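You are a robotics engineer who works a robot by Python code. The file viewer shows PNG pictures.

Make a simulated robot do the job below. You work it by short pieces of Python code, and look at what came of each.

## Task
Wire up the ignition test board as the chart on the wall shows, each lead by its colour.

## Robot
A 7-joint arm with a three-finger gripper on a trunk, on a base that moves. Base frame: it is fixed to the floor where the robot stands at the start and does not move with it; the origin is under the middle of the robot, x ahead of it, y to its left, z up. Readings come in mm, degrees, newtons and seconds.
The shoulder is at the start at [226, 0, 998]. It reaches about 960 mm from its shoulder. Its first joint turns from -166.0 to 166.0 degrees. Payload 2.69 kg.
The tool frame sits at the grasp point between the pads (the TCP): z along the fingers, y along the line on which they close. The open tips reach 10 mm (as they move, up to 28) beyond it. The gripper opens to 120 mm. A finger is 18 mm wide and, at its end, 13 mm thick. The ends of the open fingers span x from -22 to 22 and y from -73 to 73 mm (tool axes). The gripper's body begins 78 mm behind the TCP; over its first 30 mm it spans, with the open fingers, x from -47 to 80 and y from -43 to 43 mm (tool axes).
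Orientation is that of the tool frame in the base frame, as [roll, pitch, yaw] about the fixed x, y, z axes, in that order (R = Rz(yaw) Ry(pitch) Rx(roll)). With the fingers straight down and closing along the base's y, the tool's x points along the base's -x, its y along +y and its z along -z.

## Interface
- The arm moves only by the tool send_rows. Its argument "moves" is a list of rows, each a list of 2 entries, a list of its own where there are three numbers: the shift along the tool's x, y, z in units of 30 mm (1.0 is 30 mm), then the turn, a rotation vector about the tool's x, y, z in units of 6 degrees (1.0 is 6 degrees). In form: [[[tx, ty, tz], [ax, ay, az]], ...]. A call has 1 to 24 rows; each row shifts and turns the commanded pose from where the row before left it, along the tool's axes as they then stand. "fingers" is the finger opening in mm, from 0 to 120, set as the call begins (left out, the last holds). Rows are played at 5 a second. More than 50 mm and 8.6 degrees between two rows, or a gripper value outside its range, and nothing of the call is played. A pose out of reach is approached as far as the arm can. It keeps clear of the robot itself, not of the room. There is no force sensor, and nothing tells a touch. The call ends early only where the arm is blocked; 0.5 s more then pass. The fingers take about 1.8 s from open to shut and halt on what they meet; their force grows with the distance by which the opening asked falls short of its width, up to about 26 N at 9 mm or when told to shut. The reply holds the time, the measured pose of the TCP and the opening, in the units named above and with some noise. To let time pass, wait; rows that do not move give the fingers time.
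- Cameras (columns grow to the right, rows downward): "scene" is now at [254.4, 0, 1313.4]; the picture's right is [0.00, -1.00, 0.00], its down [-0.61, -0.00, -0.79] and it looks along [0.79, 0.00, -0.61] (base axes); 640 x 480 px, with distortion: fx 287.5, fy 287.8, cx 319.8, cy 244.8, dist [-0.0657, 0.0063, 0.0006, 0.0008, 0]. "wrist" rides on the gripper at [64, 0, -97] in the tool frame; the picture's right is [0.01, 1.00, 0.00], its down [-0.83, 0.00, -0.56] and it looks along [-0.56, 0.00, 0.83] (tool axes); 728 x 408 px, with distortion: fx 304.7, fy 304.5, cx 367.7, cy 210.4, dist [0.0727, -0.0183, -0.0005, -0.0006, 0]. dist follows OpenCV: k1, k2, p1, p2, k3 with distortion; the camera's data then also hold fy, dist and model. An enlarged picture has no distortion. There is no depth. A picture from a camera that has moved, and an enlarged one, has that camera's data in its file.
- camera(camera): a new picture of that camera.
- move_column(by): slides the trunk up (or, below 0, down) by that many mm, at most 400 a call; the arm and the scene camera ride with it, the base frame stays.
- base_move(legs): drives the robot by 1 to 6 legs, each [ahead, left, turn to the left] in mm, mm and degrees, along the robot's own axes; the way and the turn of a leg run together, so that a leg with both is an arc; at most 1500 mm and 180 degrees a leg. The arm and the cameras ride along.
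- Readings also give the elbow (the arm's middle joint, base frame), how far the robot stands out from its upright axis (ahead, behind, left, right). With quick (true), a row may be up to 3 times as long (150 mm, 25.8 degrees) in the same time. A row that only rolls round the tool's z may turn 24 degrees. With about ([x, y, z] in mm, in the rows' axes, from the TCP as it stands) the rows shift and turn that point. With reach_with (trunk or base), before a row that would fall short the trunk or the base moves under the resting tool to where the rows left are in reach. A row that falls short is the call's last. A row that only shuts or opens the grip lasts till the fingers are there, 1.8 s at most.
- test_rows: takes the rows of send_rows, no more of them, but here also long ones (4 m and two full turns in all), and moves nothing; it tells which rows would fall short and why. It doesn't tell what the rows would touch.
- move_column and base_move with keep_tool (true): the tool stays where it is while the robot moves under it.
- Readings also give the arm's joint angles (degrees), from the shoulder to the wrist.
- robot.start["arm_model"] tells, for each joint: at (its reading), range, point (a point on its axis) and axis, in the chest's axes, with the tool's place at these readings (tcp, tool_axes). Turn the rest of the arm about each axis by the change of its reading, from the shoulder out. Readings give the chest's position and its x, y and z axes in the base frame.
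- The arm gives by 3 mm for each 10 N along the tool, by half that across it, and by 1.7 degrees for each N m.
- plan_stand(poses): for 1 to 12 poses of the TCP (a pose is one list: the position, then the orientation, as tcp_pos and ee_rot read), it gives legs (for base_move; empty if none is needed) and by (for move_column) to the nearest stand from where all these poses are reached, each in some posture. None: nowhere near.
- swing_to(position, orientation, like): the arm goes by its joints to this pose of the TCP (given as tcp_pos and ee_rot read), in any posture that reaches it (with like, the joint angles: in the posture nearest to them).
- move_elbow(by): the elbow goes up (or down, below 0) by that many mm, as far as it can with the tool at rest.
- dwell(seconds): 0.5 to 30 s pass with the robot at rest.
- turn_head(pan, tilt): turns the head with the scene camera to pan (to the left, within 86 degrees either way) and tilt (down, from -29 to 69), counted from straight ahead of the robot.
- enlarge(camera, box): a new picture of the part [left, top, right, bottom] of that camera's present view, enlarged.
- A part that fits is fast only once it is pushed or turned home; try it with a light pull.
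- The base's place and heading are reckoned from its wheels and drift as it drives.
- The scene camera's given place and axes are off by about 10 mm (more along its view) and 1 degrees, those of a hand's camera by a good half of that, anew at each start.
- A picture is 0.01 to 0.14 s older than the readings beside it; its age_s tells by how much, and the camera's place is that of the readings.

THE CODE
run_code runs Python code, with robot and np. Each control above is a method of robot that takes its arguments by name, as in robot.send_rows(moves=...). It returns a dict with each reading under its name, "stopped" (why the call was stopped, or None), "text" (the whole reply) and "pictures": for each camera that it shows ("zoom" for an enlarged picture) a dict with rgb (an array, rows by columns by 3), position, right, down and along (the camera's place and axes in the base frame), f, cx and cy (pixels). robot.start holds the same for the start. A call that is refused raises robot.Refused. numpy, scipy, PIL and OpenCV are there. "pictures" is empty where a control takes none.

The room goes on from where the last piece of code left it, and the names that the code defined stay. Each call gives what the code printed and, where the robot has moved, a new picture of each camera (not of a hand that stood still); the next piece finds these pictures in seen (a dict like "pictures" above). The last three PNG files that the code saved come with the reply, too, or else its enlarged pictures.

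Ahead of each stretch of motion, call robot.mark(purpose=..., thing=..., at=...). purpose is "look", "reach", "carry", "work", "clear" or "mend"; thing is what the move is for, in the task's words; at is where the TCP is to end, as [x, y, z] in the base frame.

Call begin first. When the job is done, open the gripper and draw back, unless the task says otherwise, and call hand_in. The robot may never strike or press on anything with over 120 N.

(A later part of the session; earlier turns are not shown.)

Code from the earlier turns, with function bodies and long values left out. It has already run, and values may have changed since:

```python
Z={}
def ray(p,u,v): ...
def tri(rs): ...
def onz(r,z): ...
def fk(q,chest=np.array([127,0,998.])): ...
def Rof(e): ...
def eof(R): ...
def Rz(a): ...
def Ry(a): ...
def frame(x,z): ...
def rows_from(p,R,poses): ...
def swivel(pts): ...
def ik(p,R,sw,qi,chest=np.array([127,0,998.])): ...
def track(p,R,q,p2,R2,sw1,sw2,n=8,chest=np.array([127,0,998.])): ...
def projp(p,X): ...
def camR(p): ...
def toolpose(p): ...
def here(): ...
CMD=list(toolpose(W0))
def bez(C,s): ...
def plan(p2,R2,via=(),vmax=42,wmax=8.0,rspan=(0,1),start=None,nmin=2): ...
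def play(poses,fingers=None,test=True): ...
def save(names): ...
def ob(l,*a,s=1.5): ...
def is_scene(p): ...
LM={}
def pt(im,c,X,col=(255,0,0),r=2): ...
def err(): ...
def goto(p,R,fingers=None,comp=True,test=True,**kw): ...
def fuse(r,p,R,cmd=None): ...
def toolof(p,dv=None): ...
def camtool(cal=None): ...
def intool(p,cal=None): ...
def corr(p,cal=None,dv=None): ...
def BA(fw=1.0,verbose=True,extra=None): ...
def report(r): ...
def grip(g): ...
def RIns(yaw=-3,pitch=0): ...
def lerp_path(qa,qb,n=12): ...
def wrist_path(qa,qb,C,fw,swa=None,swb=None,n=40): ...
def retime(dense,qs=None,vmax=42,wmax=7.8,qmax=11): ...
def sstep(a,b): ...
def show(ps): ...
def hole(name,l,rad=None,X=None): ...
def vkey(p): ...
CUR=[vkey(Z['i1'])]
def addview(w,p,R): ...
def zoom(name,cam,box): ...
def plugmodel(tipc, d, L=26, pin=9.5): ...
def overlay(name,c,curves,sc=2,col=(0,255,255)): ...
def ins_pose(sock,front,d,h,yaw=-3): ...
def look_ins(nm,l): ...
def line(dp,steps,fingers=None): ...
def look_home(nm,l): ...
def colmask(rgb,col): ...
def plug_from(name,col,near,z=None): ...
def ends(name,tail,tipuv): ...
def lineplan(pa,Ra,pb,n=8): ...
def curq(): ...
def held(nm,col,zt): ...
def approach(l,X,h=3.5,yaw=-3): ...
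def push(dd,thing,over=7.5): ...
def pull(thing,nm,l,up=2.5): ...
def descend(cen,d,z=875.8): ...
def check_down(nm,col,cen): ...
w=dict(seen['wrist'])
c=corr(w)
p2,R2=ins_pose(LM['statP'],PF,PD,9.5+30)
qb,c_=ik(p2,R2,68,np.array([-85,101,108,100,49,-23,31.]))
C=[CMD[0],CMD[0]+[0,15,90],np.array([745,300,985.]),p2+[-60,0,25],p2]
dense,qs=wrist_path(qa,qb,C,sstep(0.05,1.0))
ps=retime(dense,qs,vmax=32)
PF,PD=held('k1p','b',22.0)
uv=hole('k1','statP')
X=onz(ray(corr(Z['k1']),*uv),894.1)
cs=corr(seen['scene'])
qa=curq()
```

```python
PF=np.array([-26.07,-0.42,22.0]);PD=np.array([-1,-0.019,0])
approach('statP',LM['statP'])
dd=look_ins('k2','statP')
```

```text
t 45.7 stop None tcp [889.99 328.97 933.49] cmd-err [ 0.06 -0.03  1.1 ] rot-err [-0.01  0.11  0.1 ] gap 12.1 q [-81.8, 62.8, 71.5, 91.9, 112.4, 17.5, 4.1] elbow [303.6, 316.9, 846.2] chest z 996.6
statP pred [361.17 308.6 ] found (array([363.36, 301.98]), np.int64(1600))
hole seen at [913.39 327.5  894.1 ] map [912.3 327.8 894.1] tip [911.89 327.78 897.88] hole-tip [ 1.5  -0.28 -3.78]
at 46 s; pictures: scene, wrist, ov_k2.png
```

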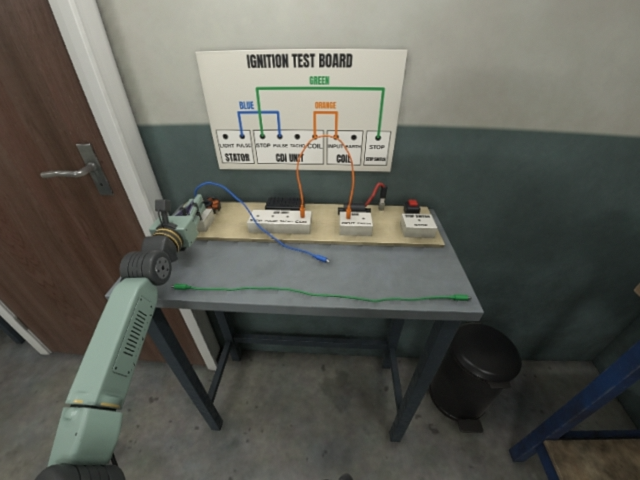

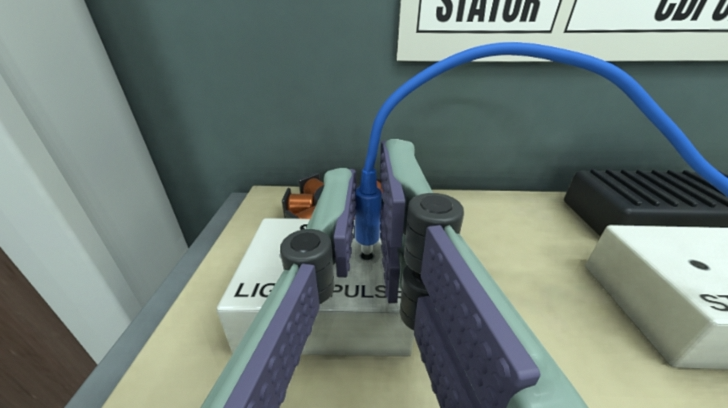

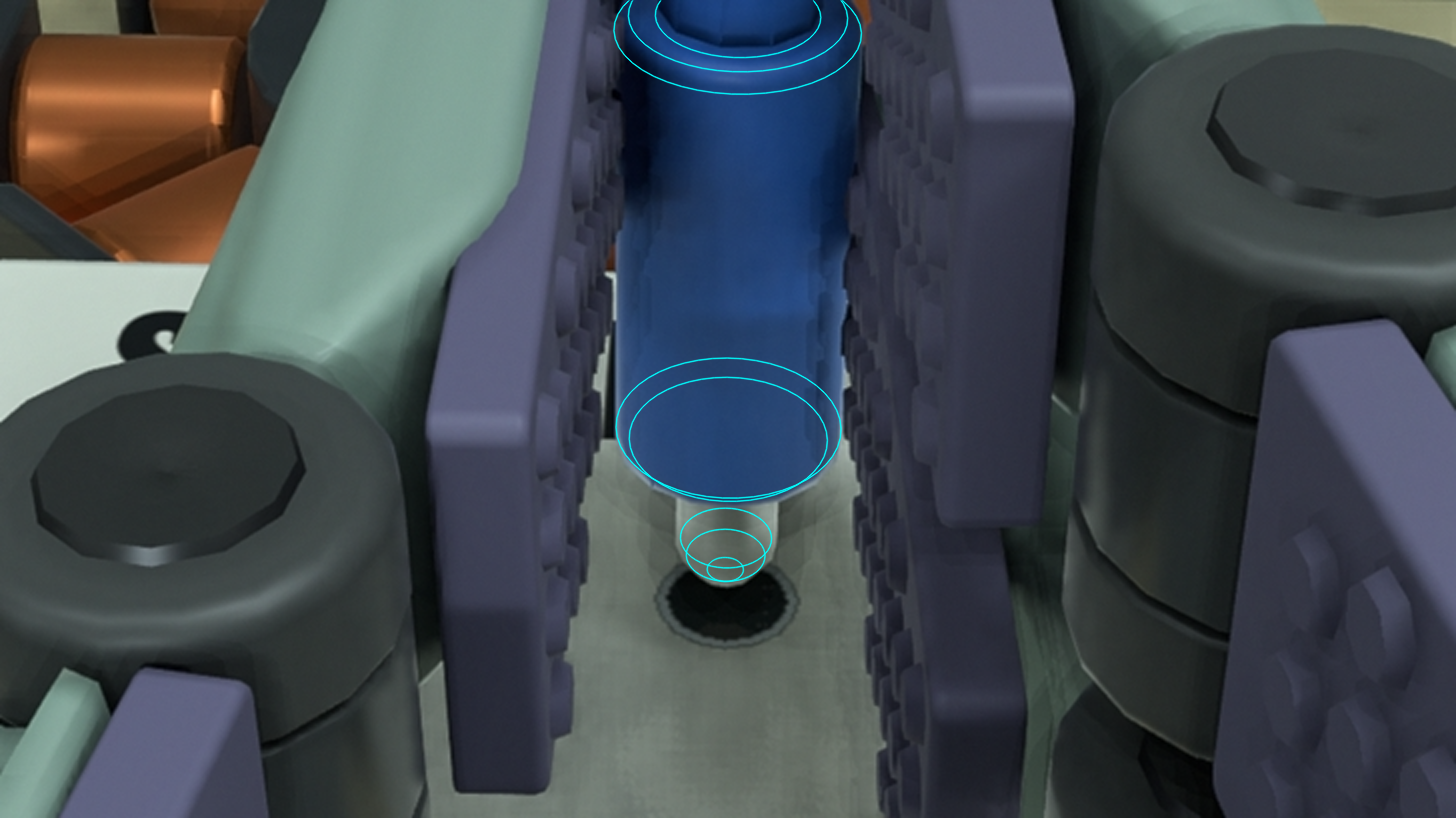

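```python
push(np.array([1.2,-0.25,-3.4]),'push the blue plug home in STATOR PULSE')
look_home('k3','statP')
```

```text
t 47.5 stop None tcp [889.88 328.41 919.59] cmd-err [-0.89 -0.41  7.6 ] rot-err [-0.04 -0.75  0.11] gap 12.1 q [-82.2, 61.8, 73.1, 91.2, 110.5, 14.9, 7.0] elbow [300.7, 318.9, 838.3] chest z 999.0
front face rel socket [-0.12 -0.59 -0.29]
at 47 s; pictures: scene, wrist, ov_k3.png
```

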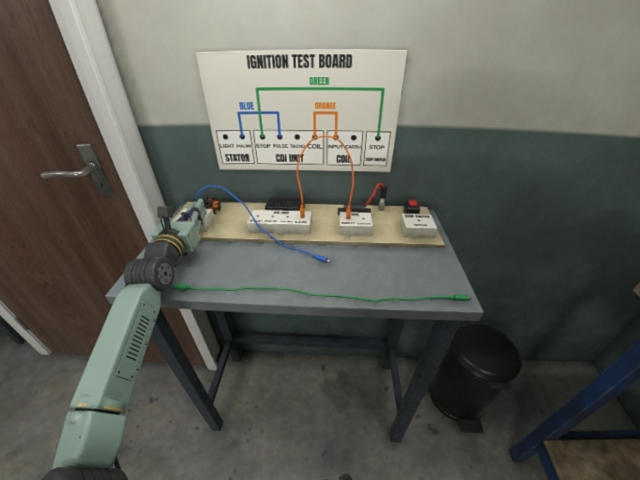

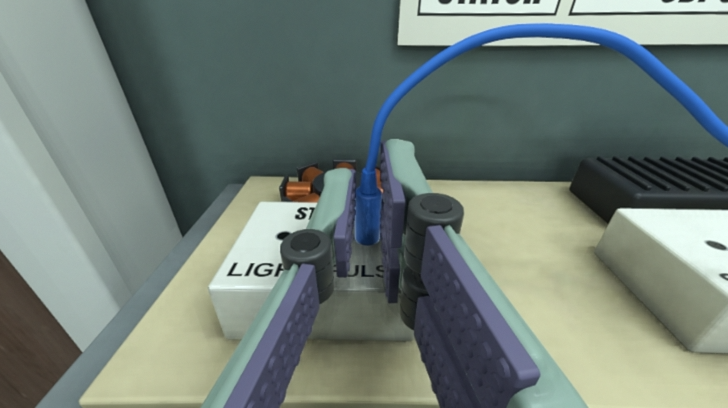

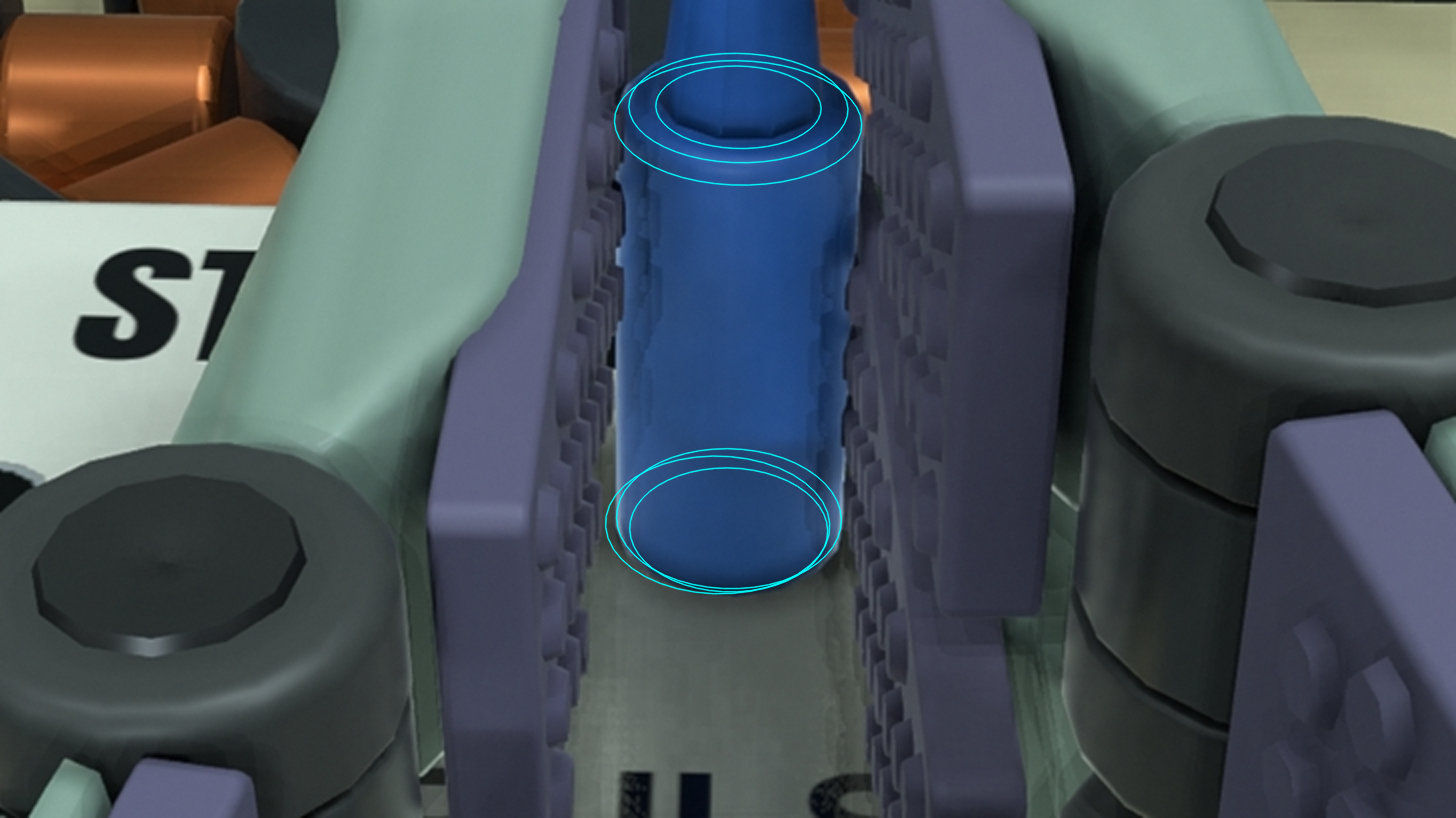

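```python
pull('light pull on the blue plug in STATOR PULSE','k4','statP',up=2.0)
zoom('bRs2','scene',[298,243,348,275]);zoom('ks','scene',[180,160,380,310]);save(['bRs2','ks'])
```

```text
t 48.2 stop None tcp [890.55 328.66 920.23] cmd-err [-0.22 -0.16 -1.36] rot-err [-0.08  0.22  0.07] gap 12.1 q [-82.0, 61.9, 72.3, 91.5, 111.8, 16.7, 5.6] elbow [307.3, 312.4, 839.2] chest z 996.8
front face rel socket [ 0.11 -0.38 -0.02]
at 48 s; pictures: scene, wrist, ov_k4.png, bRs2.png, ks.png
```

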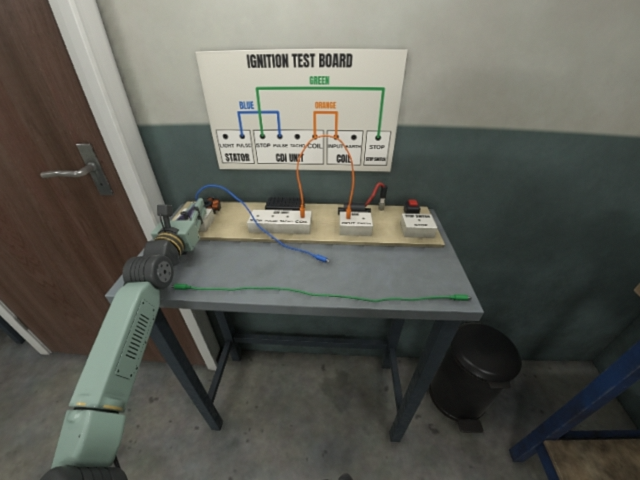

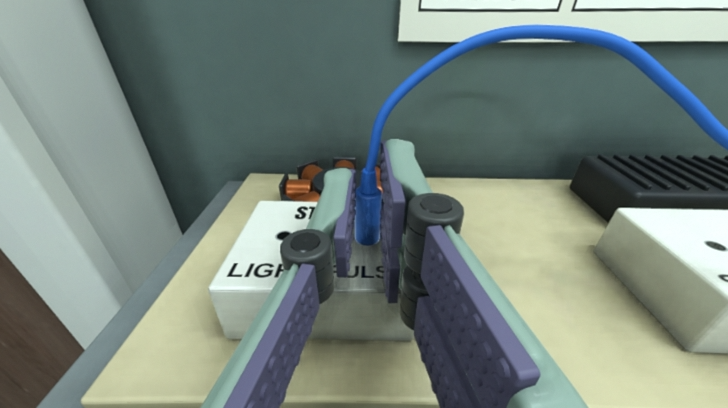

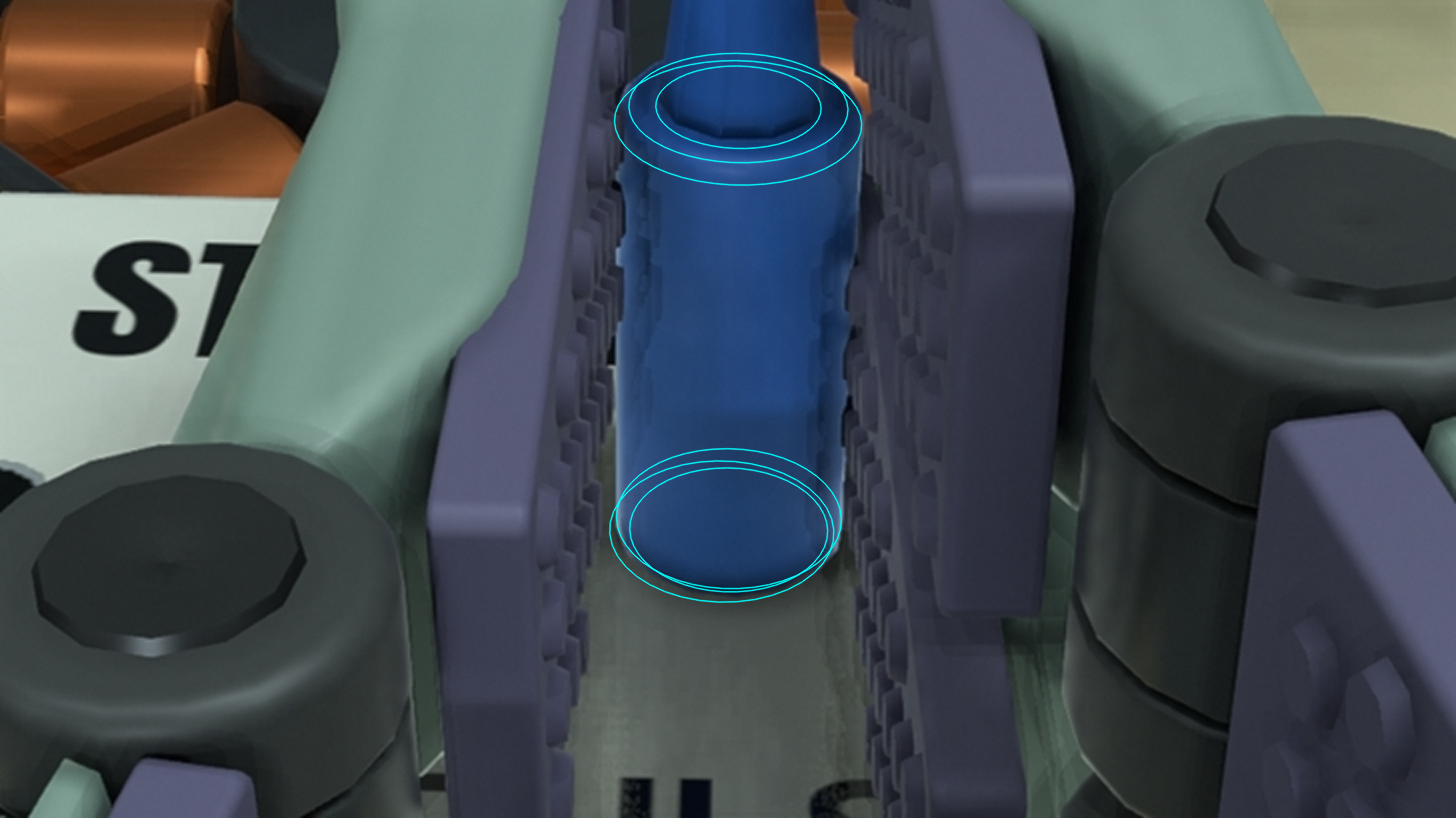

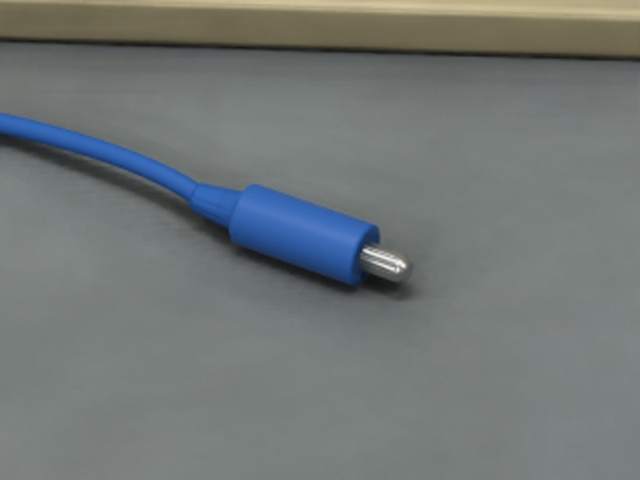

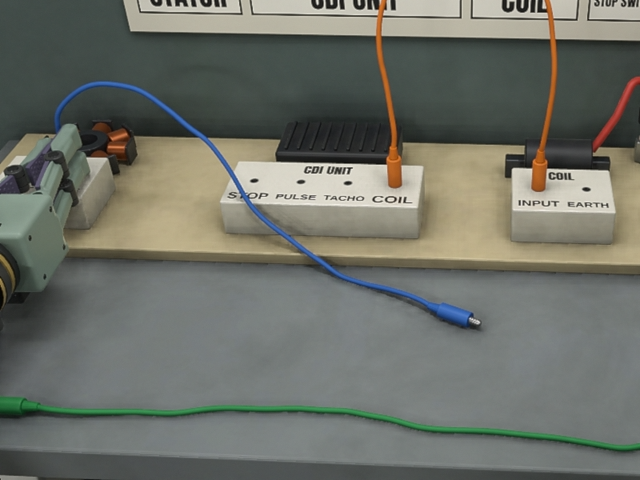

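```python
fr,d=ends('bRs2',(195,196),(411,270))
Rg=frame(-d,[0,0,-1]);hov=fr-24.2*d;hov[2]=908
qa=curq()
C=[CMD[0]+[-130,7,15],np.array([730,250,990.]),np.array([760,10,1010.])]
ps=plan(hov,Rg,via=C,rspan=(0.1,0.93));print(len(ps));show(ps[::2])
print(robot.test_rows(moves=rows_from(*CMD,ps[:24]))['text'])
q=qa;sw0=swivel(fk(qa)[2])
for i,(P,Q) in enumerate(ps):
    q,_=ik(P,Q,sw0+(88-sw0)*(i+1)/len(ps),q)
    if i%2==0 or i==len(ps)-1: print(q.round(0),fk(q)[2][3].round(0))
qpick=q
g=hov-[0,0,32]
p2,R2=ins_pose(LM['cdi_pulse'],PF,PD,9.5+30)
ps2=plan(p2,R2,via=[g+[0,0,110],np.array([790,60,1000.]),p2+[-45,-15,25]],rspan=(0.05,0.85),vmax=32,start=(g,Rg))
sub=ps[1::2]+[ps[-1],(g,Rg)]+ps2[1::2]+[(p2-[0,0,47],R2)];print(len(sub))
print(robot.test_rows(moves=rows_from(*CMD,sub))['text'])
```

```text
len 45.608974986331454 front [768.38 -12.51 855.2 ] deg -118.03033441945233
17
   [875. 329. 924.] z [ 1.   -0.05  0.  ] x [0.   0.02 1.  ] low [799. 375. 876.] bodylow [799. 375. 876.]
   [821. 318. 936.] z [ 0.99  0.01 -0.11] x [0.11 0.08 0.99] low [737. 356. 895.] bodylow [737. 356. 895.]
   [787. 288. 951.] z [ 0.94  0.11 -0.32] x [0.29 0.22 0.93] low [799. 283. 912.] bodylow [692. 311. 925.]
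   [766. 243. 964.] z [ 0.83  0.17 -0.53] x [0.44 0.37 0.82] low [771. 235. 925.] bodylow [666. 251. 957.]
   [757. 186. 974.] z [ 0.68  0.2  -0.71] x [0.54 0.52 0.66] low [753. 199. 934.] bodylow [657. 182. 988.]
   [756. 124. 976.] z [ 0.49  0.18 -0.85] x [0.58 0.66 0.47] low [743. 131. 937.] bodylow [ 663.  110. 1011.]
   [762.  66. 967.] z [ 0.27  0.12 -0.95] x [0.57 0.78 0.27] low [740.  66. 931.] bodylow [ 680.   46. 1023.]
   [771.  23. 943.] z [ 0.06  0.03 -1.  ] x [0.5  0.87 0.06] low [743.  16. 913.] bodylow [ 706.    1. 1016.]
   [780.   9. 908.] z [ 0. -0. -1.] x [ 0.47  0.88 -0.  ] low [750.  -0. 880.] bodylow [720. -12. 986.]
every row is in reach
[-85.  63.  75.  95. 112.  16.   3.] [288. 321. 842.]
[-94.  67.  78. 108. 131.  26. -26.] [240. 335. 862.]
[-94.  73.  75. 118. 134.  48. -46.] [237. 349. 904.]
[-88.  81.  70. 122. 127.  69. -61.] [272. 356. 953.]
[-78.  88.  66. 120. 117.  86. -75.] [ 334.  345. 1003.]
[-66.  95.  65. 112. 105.  98. -87.] [ 400.  314. 1043.]
[-56.  99.  69. 102.  93. 103. -98.] [ 452.  274. 1070.]
[ -48.  102.   75.   90.   82.  103. -104.] [ 488.  236. 1080.]
[ -45.  102.   81.   87.   78.   99. -105.] [ 498.  226. 1078.]
19
every row is in reach
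at 48 s; pictures: scene, wrist
```

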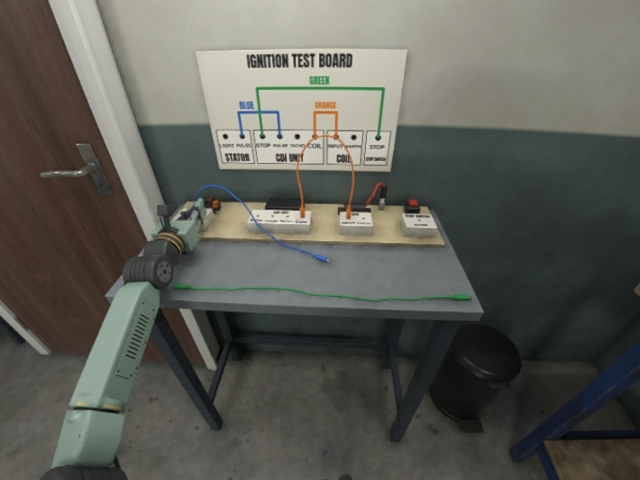

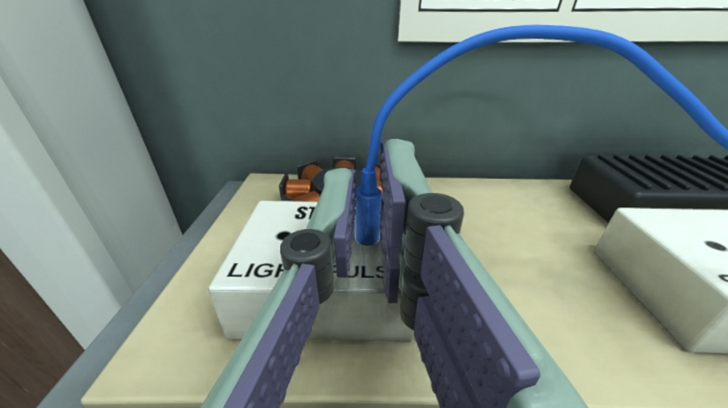

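```python
robot.mark(purpose='clear',thing='blue plug in STATOR PULSE',at=[821,318,936])
grip(28)
robot.mark(purpose='reach',thing='blue lead, right plug',at=[780,9,876])
r=play(ps)
zoom('h9','wrist',[287,115,447,235]);save(['h9'])
cen,d=plug_from('h9','b',[774,-1])
```

```text
t 49.0 stop None tcp [890.86 329.32 922.96] cmd-err [0.09 0.5  1.37] rot-err [-0.04 -0.17  0.12] gap 27.6 q [-82.0, 61.9, 72.3, 91.5, 111.6, 16.3, 5.9] elbow [307.3, 312.4, 839.2] chest z 997.0
t 52.8 stop None tcp [779.29   8.38 908.77] cmd-err [-0.47 -0.47  0.77] rot-err [0.21 0.23 0.02] gap 27.6 q [-45.2, 102.4, 81.4, 86.3, 77.9, 99.5, -105.1] elbow [501.2, 226.0, 1081.0] chest z 996.4
h9 centre [772.45  -1.77] dir [-0.48 -0.88] deg -118.9 len 33.1 wid 11.7
at 53 s; pictures: scene, wrist, h9.png
```

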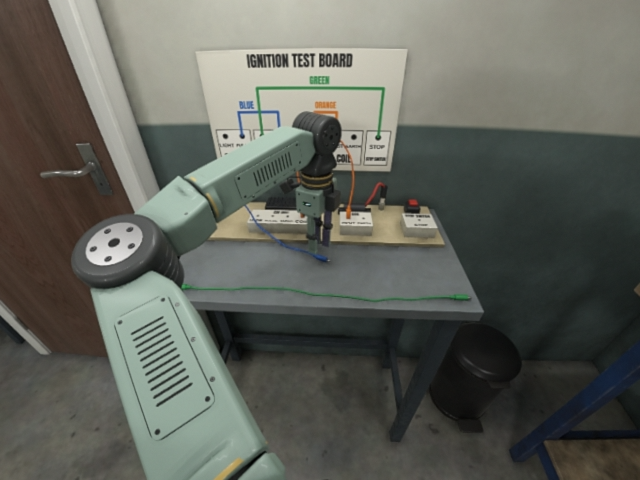

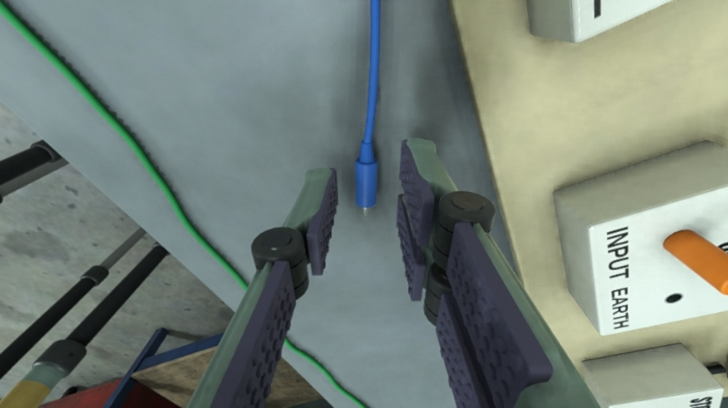

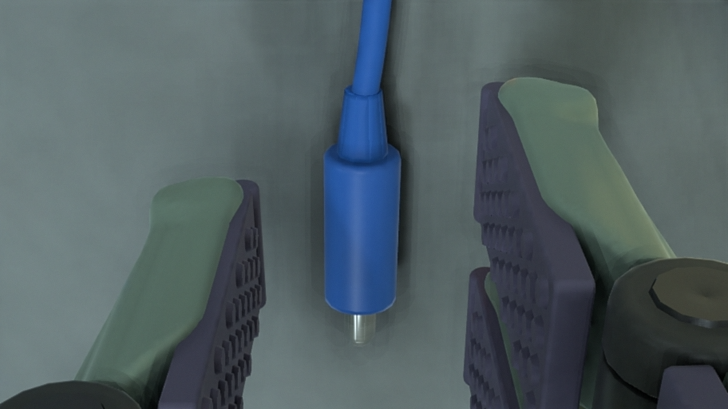

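```python
descend(cen+0.4*d,d)
f=check_down('h10','b',cen)
if -26.3<f[0]<-23 and abs(f[1])<3 and f[2]<23: grip(0)
zoom('h10b','wrist',[287,150,447,260]);save(['h10b'])
PF=np.array([-25.5,-0.42,22.0])
p2,R2=ins_pose(LM['cdi_pulse'],PF,PD,9.5+30);g=CMD[0]
ps=plan(p2,R2,via=[g+[0,0,110],np.array([790,60,1000.]),p2+[-55,-10,25]],rspan=(0.05,0.85),vmax=32);print(len(ps));show(ps[::2])
print(robot.test_rows(moves=rows_from(*CMD,ps+[(p2-[0,0,h],R2) for h in (25,47)]))['text'])
for sw in (100,110,120,130,140):
    q,_=ik(p2-[0,0,40],R2,sw,np.array([-77,70,80,120,160,44,-60.]));pts=fk(q)[2];print(sw,q.round(0),pts[3].round(0),pts[5].round(0))
```

```text
t 54.0 stop None tcp [777.64   8.16 878.69] cmd-err [-0.31  0.19  2.89] rot-err [ 0.12 -0.07 -0.08] gap 27.6 q [-46.0, 100.2, 83.3, 88.7, 80.0, 96.9, -105.0] elbow [496.9, 229.6, 1065.3] chest z 996.7
h10 centre [770.98  -2.67] dir [-0.49 -0.87] deg -119.3 len 34.6 wid 11.9
front in tool [-25.76  -0.65  23.43] dir [-1.   -0.01 -0.  ]
17
   [778.   8. 888.] z [ 0.  0. -1.] x [ 0.48  0.88 -0.  ] low [748.  -0. 860.] bodylow [718. -12. 966.]
   [779.  14. 927.] z [ 0.17  0.08 -0.98] x [0.55 0.82 0.16] low [754.  10. 894.] bodylow [705.  -7. 992.]
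   [783.  26. 955.] z [ 0.38  0.15 -0.91] x [0.59 0.72 0.37] low [765.  29. 918.] bodylow [ 695.    9. 1001.]
   [790.  42. 973.] z [ 0.58  0.19 -0.79] x [0.58 0.59 0.57] low [781.  52. 933.] bodylow [693.  34. 998.]
   [799.  62. 982.] z [ 0.76  0.19 -0.62] x [0.5  0.44 0.74] low [800.  51. 942.] bodylow [699.  64. 985.]
   [812.  82. 984.] z [ 0.89  0.14 -0.43] x [0.37 0.29 0.88] low [820.  76. 944.] bodylow [714.  98. 967.]
   [828. 101. 980.] z [ 0.97  0.06 -0.22] x [0.21 0.15 0.97] low [844.  98. 942.] bodylow [738. 132. 946.]
   [848. 117. 973.] z [ 1.   -0.05 -0.01] x [0.01 0.02 1.  ] low [771. 163. 925.] bodylow [771. 163. 925.]
   [879. 130. 959.] z [ 1.   -0.05  0.  ] x [0.   0.02 1.  ] low [803. 176. 911.] bodylow [803. 176. 911.]
every row is in reach
100 [-78.  76.  93. 115. 190.  34. -86.] [337. 333. 910.] [643. 142. 919.]
110 [-78.  68.  88. 115. 183.  34. -71.] [333. 318. 863.] [643. 142. 919.]
120 [-77.  59.  82. 115. 175.  34. -56.] [332. 296. 819.] [643. 142. 919.]
130 [-75.  51.  76. 115. 169.  35. -41.] [334. 267. 779.] [643. 142. 919.]
140 [-71.  43.  68. 115. 163.  37. -27.] [340. 232. 744.] [643. 142. 919.]
at 54 s; pictures: scene, wrist, h10b.png
```

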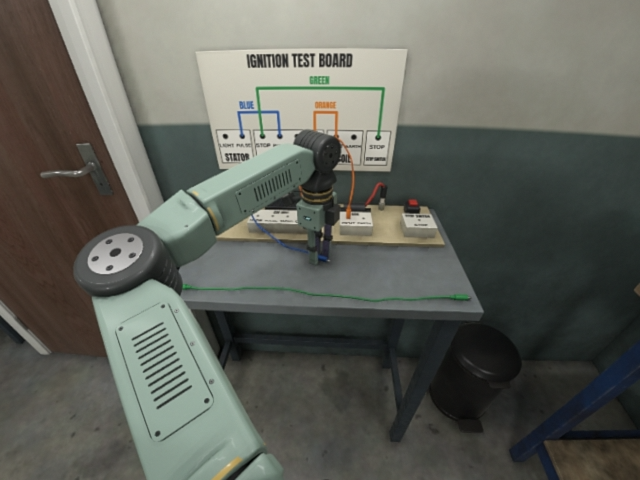

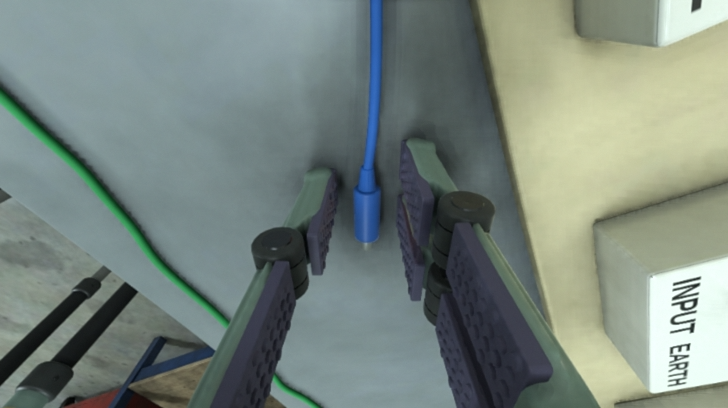

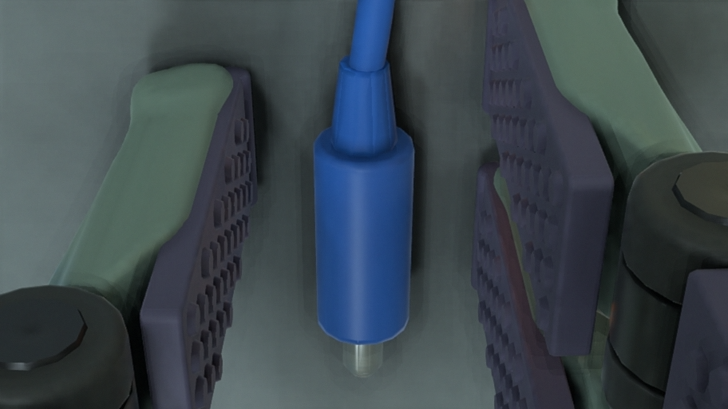

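```python
r=grip(0)
qa=curq()
for yaw,sw in ((-3,68),(-15,68)):
    p2,R2=ins_pose(LM['cdi_pulse'],PF,PD,9.5+30,yaw)
    qb,c_=ik(p2,R2,sw,np.array([-74,103,107,120,17,-48,61.]));print(qa,qb,c_)
    C=[CMD[0],CMD[0]+[0,0,110],np.array([800,50,1000.]),p2+[-50,-10,25],p2]
    dense,qs=wrist_path(qa,qb,C,sstep(0.03,1.0))
    ps=retime(dense,qs,vmax=32);print(len(ps));show(ps[::2]);print(qs[::4].round(0))
    print(robot.test_rows(moves=rows_from(*CMD,ps[:24]))['text'])
```

```text
t 54.9 stop None tcp [776.86   8.61 878.11] cmd-err [-1.08  0.64  2.31] rot-err [ 0.02 -0.03 -0.03] gap 12.1 q [-46.2, 100.1, 83.3, 88.9, 80.0, 96.8, -105.1] elbow [497.1, 230.2, 1063.1] chest z 996.5
[ -46.18   99.91   83.46   89.11   80.13   96.59 -105.2 ] [-73.54 105.65 106.43 115.94  19.19 -40.83  55.2 ] 1.784388551729937e-27
22
   [778.   8. 888.] z [ 0.02  0.01 -1.  ] x [0.49 0.87 0.02] low [749.   0. 859.] bodylow [716. -13. 964.]
   [781.  14. 933.] z [ 0.16 -0.06 -0.99] x [0.6  0.8  0.05] low [755.   8. 901.] bodylow [ 707.    7. 1001.]
   [786.  23. 955.] z [ 0.27 -0.2  -0.94] x [0.73 0.68 0.06] low [764.  18. 920.] bodylow [ 703.   37. 1011.]
   [791.  33. 968.] z [ 0.39 -0.35 -0.85] x [0.81 0.56 0.14] low [774.  27. 930.] bodylow [ 704.   66. 1006.]
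   [796.  44. 976.] z [ 0.5  -0.47 -0.73] x [0.84 0.47 0.27] low [787.  37. 936.] bodylow [709.  91. 993.]
   [803.  55. 981.] z [ 0.61 -0.55 -0.57] x [0.79 0.42 0.45] low [803.  47. 940.] bodylow [718. 110. 975.]
   [811.  68. 984.] z [ 0.73 -0.57 -0.39] x [0.66 0.41 0.63] low [821.  59. 944.] bodylow [732. 124. 955.]
   [820.  83. 983.] z [ 0.84 -0.5  -0.22] x [0.45 0.41 0.79] low [747. 135. 939.] bodylow [747. 135. 939.]
   [832.  98. 981.] z [ 0.92 -0.38 -0.09] x [0.24 0.36 0.9 ] low [762. 147. 927.] bodylow [762. 147. 927.]
   [846. 113. 975.] z [ 0.98 -0.22 -0.02] x [0.07 0.23 0.97] low [776. 160. 921.] bodylow [776. 160. 921.]
   [868. 127. 964.] z [ 1.   -0.07  0.  ] x [0.   0.05 1.  ] low [737. 177. 915.] bodylow [737. 177. 915.]
[[ -46.  100.   83.   89.   80.   97. -105.]
 [ -48.  104.   81.   91.   79.   95. -103.]
 [ -55.  107.   80.   95.   75.   85.  -92.]
 [ -64.  109.   80.   99.   69.   71.  -75.]
 [ -73.  109.   82.  103.   60.   52.  -53.]
 [ -80.  107.   87.  108.   51.   31.  -29.]
 [ -84.  105.   92.  114.   42.   10.   -4.]
 [ -84.  104.   97.  118.   33.  -10.   19.]
 [ -81.  104.  101.  120.   26.  -26.   38.]
 [ -77.  105.  104.  119.   21.  -37.   50.]
 [ -74.  106.  106.  116.   19.  -41.   55.]]
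every row is in reach
[ -46.18   99.91   83.46   89.11   80.13   96.59 -105.2 ] [-76.66 105.02 106.92 110.35  44.3  -25.27  32.96] 8.662273544535087e-24
20
   [778.   8. 888.] z [ 0.02  0.01 -1.  ] x [0.49 0.87 0.02] low [749.   0. 859.] bodylow [716. -13. 965.]
   [781.  15. 935.] z [ 0.17 -0.04 -0.99] x [0.59 0.8  0.07] low [756.   9. 902.] bodylow [ 707.    6. 1001.]
   [787.  25. 957.] z [ 0.3  -0.16 -0.94] x [0.72 0.68 0.12] low [765.  21. 921.] bodylow [ 702.   36. 1011.]
   [792.  36. 970.] z [ 0.42 -0.28 -0.86] x [0.81 0.55 0.22] low [777.  34. 931.] bodylow [ 704.   66. 1007.]
   [799.  49. 978.] z [ 0.54 -0.39 -0.74] x [0.82 0.43 0.37] low [792.  46. 937.] bodylow [711.  94. 995.]
   [807.  63. 983.] z [ 0.65 -0.47 -0.6 ] x [0.76 0.35 0.55] low [809.  60. 941.] bodylow [723. 118. 978.]
   [816.  78. 984.] z [ 0.75 -0.5  -0.43] x [0.61 0.3  0.73] low [829.  75. 944.] bodylow [739. 138. 960.]
   [827.  95. 982.] z [ 0.84 -0.48 -0.25] x [0.4  0.26 0.88] low [758. 156. 943.] bodylow [758. 156. 943.]
   [843. 113. 977.] z [ 0.92 -0.39 -0.09] x [0.17 0.18 0.97] low [779. 174. 928.] bodylow [779. 174. 928.]
   [869. 131. 964.] z [ 0.96 -0.28  0.  ] x [0.01 0.05 1.  ] low [750. 207. 915.] bodylow [750. 207. 915.]
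[[ -46.  100.   83.   89.   80.   97. -105.]
 [ -48.  104.   81.   92.   80.   95. -103.]
 [ -54.  107.   80.   95.   77.   87.  -94.]
 [ -62.  109.   79.  100.   73.   74.  -79.]
 [ -71.  110.   80.  104.   68.   57.  -60.]
 [ -78.  109.   84.  108.   63.   38.  -39.]
 [ -83.  107.   89.  111.   58.   20.  -18.]
 [ -84.  106.   95.  114.   52.    2.    1.]
 [ -83.  105.  100.  114.   48.  -12.   18.]
 [ -80.  105.  104.  113.   45.  -22.   29.]
 [ -77.  105.  107.  110.   44.  -25.   33.]]
every row is in reach
at 55 s; pictures: scene, wrist
```

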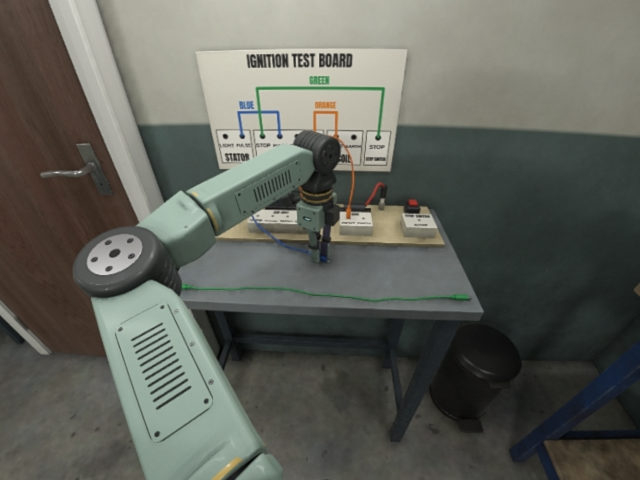

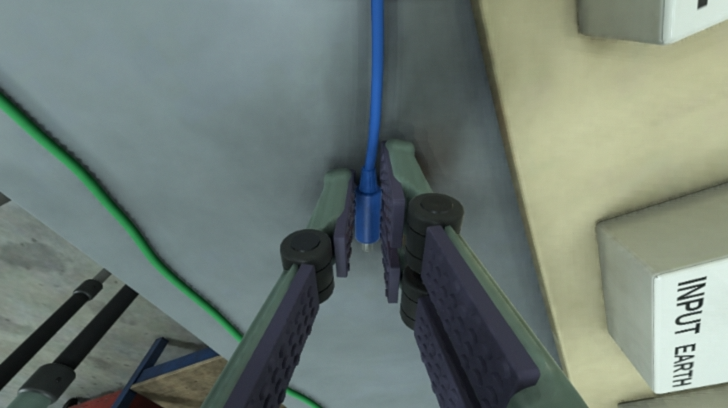

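```python
p2,R2=ins_pose(LM['cdi_pulse'],PF,PD,9.5+30,-2)
qb,c_=ik(p2,R2,68,np.array([-74,103,107,120,17,-48,61.]))
C=[CMD[0],CMD[0]+[-5,15,110],np.array([770,85,1000.]),p2+[-65,0,25],p2]
dense,qs=wrist_path(qa,qb,C,sstep(0.03,1.0))
ps=retime(dense,qs,vmax=32);print(len(ps));show(ps[::3])
robot.mark(purpose='carry',thing='blue lead, right plug to CDI UNIT PULSE',at=(p2-[0,0,39.5]).round(0).tolist())
r=play(ps)
PF,PD=held('m1p','b',22.0)
zoom('m1','wrist',[307,240,427,330]);uv=hole('m1','cdi_pulse');X=onz(ray(corr(Z['m1']),*uv),894.1);print(X,LM['cdi_pulse'])
```

```text
22
   [777.  10. 888.] z [ 0.02  0.01 -1.  ] x [0.49 0.87 0.02] low [748.   2. 859.] bodylow [715. -11. 964.]
   [776.  31. 946.] z [ 0.22 -0.12 -0.97] x [0.66 0.75 0.05] low [752.  25. 912.] bodylow [ 697.   33. 1008.]
   [778.  50. 968.] z [ 0.4  -0.34 -0.85] x [0.8  0.58 0.14] low [762.  44. 930.] bodylow [ 691.   82. 1006.]
   [784.  69. 979.] z [ 0.57 -0.51 -0.64] x [0.81 0.46 0.36] low [780.  61. 938.] bodylow [697. 118. 983.]
   [794.  87. 984.] z [ 0.75 -0.55 -0.37] x [0.64 0.44 0.63] low [805.  78. 944.] bodylow [714. 140. 954.]
   [811. 106. 982.] z [ 0.9  -0.42 -0.14] x [0.32 0.41 0.85] low [738. 154. 931.] bodylow [738. 154. 931.]
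   [837. 122. 975.] z [ 0.98 -0.19 -0.02] x [0.06 0.23 0.97] low [765. 167. 920.] bodylow [765. 167. 920.]
   [878. 129. 959.] z [ 1.   -0.03 -0.  ] x [0.   0.02 1.  ] low [802. 174. 911.] bodylow [802. 174. 911.]
t 59.8 stop None tcp [877.74 130.1  960.28] cmd-err [-0.75  0.78  1.14] rot-err [0.1  0.05 0.16] gap 12.1 q [-68.8, 48.3, 64.9, 116.2, 162.6, 42.2, -31.6] elbow [356.0, 248.2, 769.0] chest z 996.5
held front [-25.    -0.19  22.  ] dir [-99.99  -1.01   0.  ]
cdi_pulse pred [365.41 244.03] found (array([367.7 , 240.96]), np.int64(1815))
[900.98 128.18 894.1 ] [900.47 128.48 894.14]
at 60 s; pictures: scene, wrist, ov_m1p.png
```

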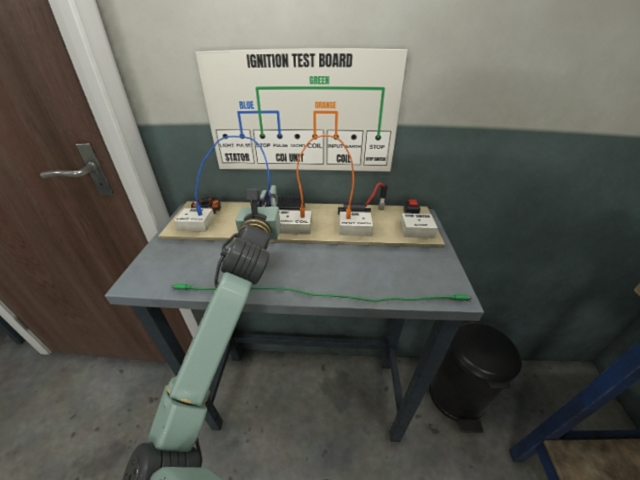

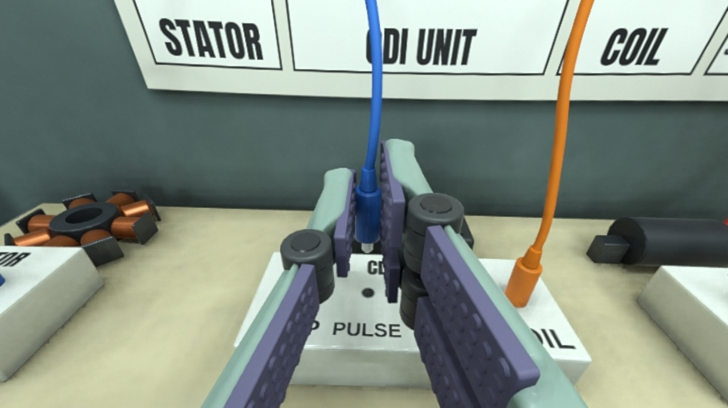

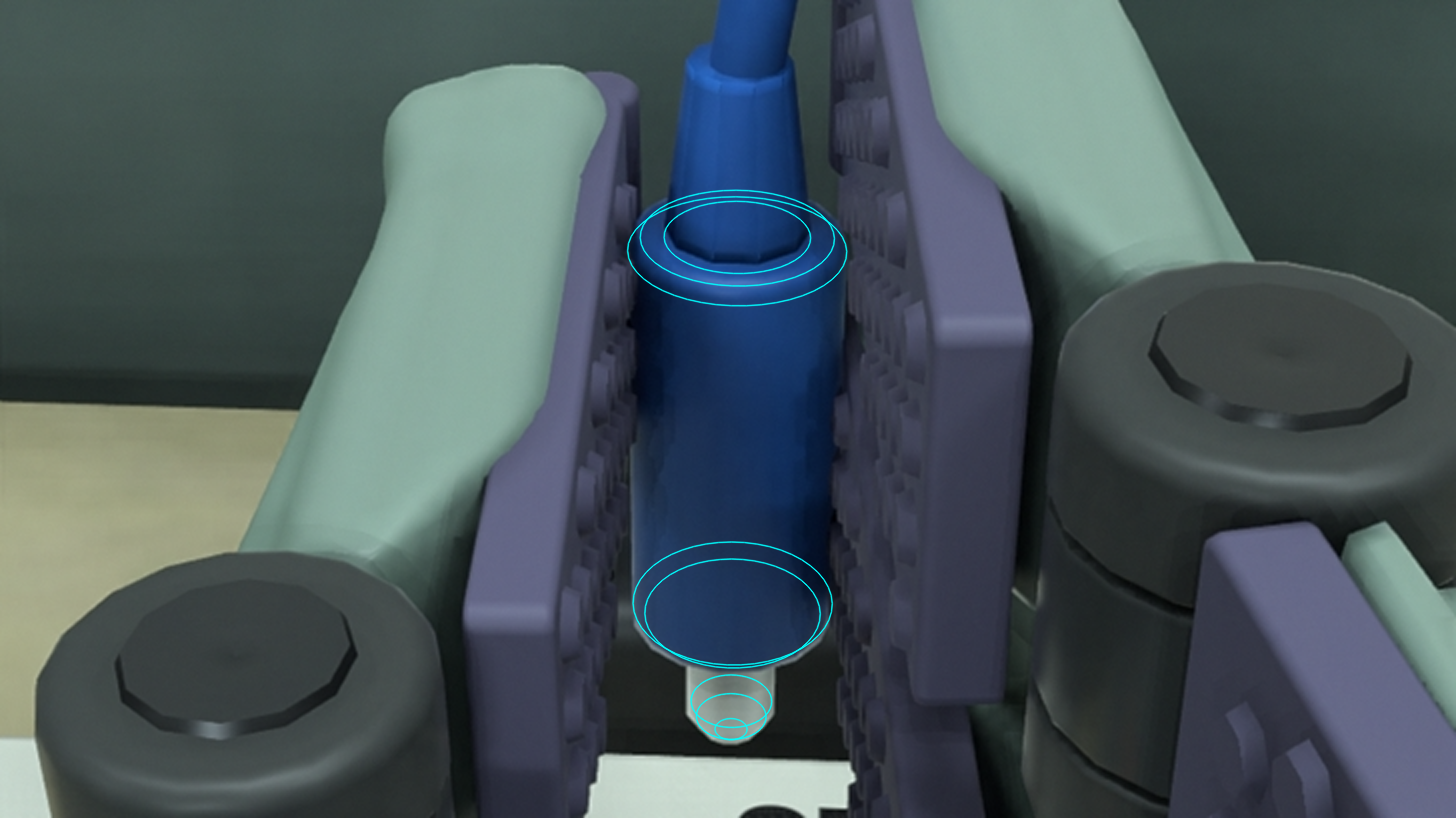

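```python
qa=curq();print(qa,swivel(fk(qa)[2]))
def edge_clear(q):
    pts=fk(q)[2];W=pts[5];E=pts[4];u=(E-W)/np.linalg.norm(E-W);out=[]
    for s,rad in ((0,48),(35,40),(55,50),(100,52),(150,54),(220,56)):
        X=W+u*s;xe=637+(X[1]-44)*0.055
        dist=np.hypot(min(X[0]-xe,0),max(X[2]-849.2,0));out.append(round(dist-rad))
    return out
for yaw in (-2,-8,-14):
    p3,R3=ins_pose(LM['cdi_pulse'],PF,PD,-6,yaw)
    for sw in (115,125,135,145):
        q,_=ik(p3,R3,sw,qa);print(yaw,sw,q.round(0),edge_clear(q))
    p4,_=ins_pose(LM['cdi_pulse'],PF,PD,13,yaw)
    print(robot.test_rows(moves=rows_from(*CMD,plan(p4,R3,vmax=15)+[(p3,R3)]))['text'])
```

```text
[-69.02  48.08  65.26 116.27 162.72  41.87 -31.64] 137.27986321444288
-2 115 [-77.  63.  86. 115. 182.  35. -65.] [16, 22, 17, 39, 73, 127]
-2 125 [-76.  55.  80. 115. 175.  35. -50.] [16, 18, 12, 34, 70, 126]
-2 135 [-73.  47.  73. 115. 168.  36. -36.] [16, 14, 8, 30, 67, 122]
-2 145 [-69.  39.  64. 115. 163.  38. -22.] [16, 11, 3, 26, 64, 117]
every row is in reach
-8 115 [-79.  63.  85. 113. 172.  26. -56.] [16, 22, 18, 42, 77, 134]
-8 125 [-78.  55.  79. 113. 161.  28. -38.] [16, 18, 13, 36, 73, 131]
-8 135 [-75.  47.  72. 113. 153.  31. -23.] [16, 15, 8, 32, 70, 127]
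-8 145 [-70.  39.  63. 113. 147.  35.  -9.] [16, 11, 4, 27, 66, 120]
every row is in reach
-14 115 [-80.  64.  84. 110. 154.  18. -40.] [16, 21, 17, 42, 79, 137]
-14 125 [-78.  56.  78. 110. 141.  22. -20.] [16, 17, 12, 36, 74, 134]
-14 135 [-76.  48.  70. 110. 134.  28.  -5.] [16, 14, 7, 30, 70, 128]
-14 145 [-71.  40.  61. 110. 130.  34.   5.] [16, 10, 2, 25, 64, 120]
every row is in reach
at 60 s; pictures: scene, wrist
```

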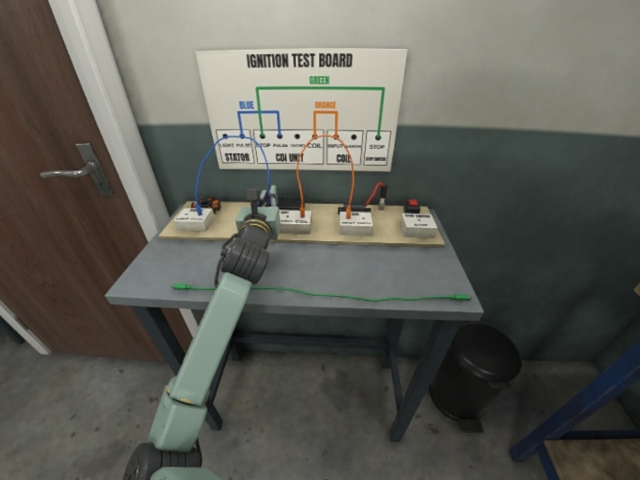

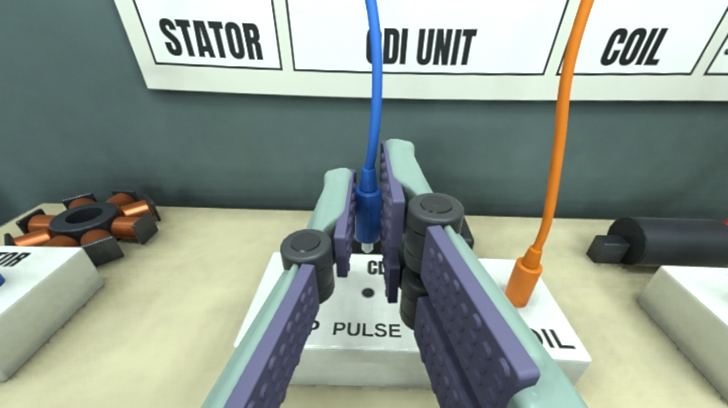

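```python
SOCK=np.array([900.6,128.35,894.1])
p3,R3=ins_pose(SOCK,PF,PD,9.5+9,-14)
r=play(plan(p3,R3,vmax=12,wmax=4))
print(edge_clear(curq()),swivel(fk(curq())[2]))
```

```text
t 61.5 stop None tcp [880.44 133.6  937.25] cmd-err [ 1.17 -0.14 -0.35] rot-err [ 0.21 -0.11  0.02] gap 12.1 q [-77.3, 57.8, 75.3, 110.2, 139.8, 24.3, -20.9] elbow [326.6, 293.3, 812.2] chest z 998.2
[40, 39, 29, 43, 74, 129] 124.37557555359703
at 61 s; pictures: scene, wrist
```

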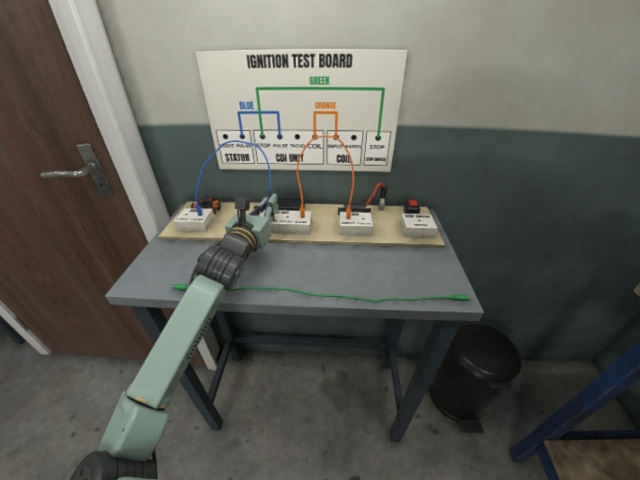

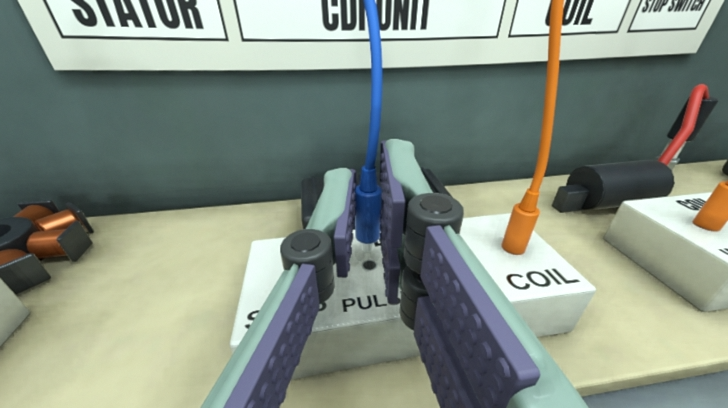

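```python
dd=look_ins('m2','cdi_pulse')
```

```text
cdi_pulse pred [366.31 344.51] found (array([374.27, 340.99]), np.int64(1869))
hole seen at [900.81 127.47 894.14] map [900.47 128.48 894.14] tip [901.84 128.34 902.77] hole-tip [-1.03 -0.88 -8.63]
at 61 s; pictures: ov_m2.png
```

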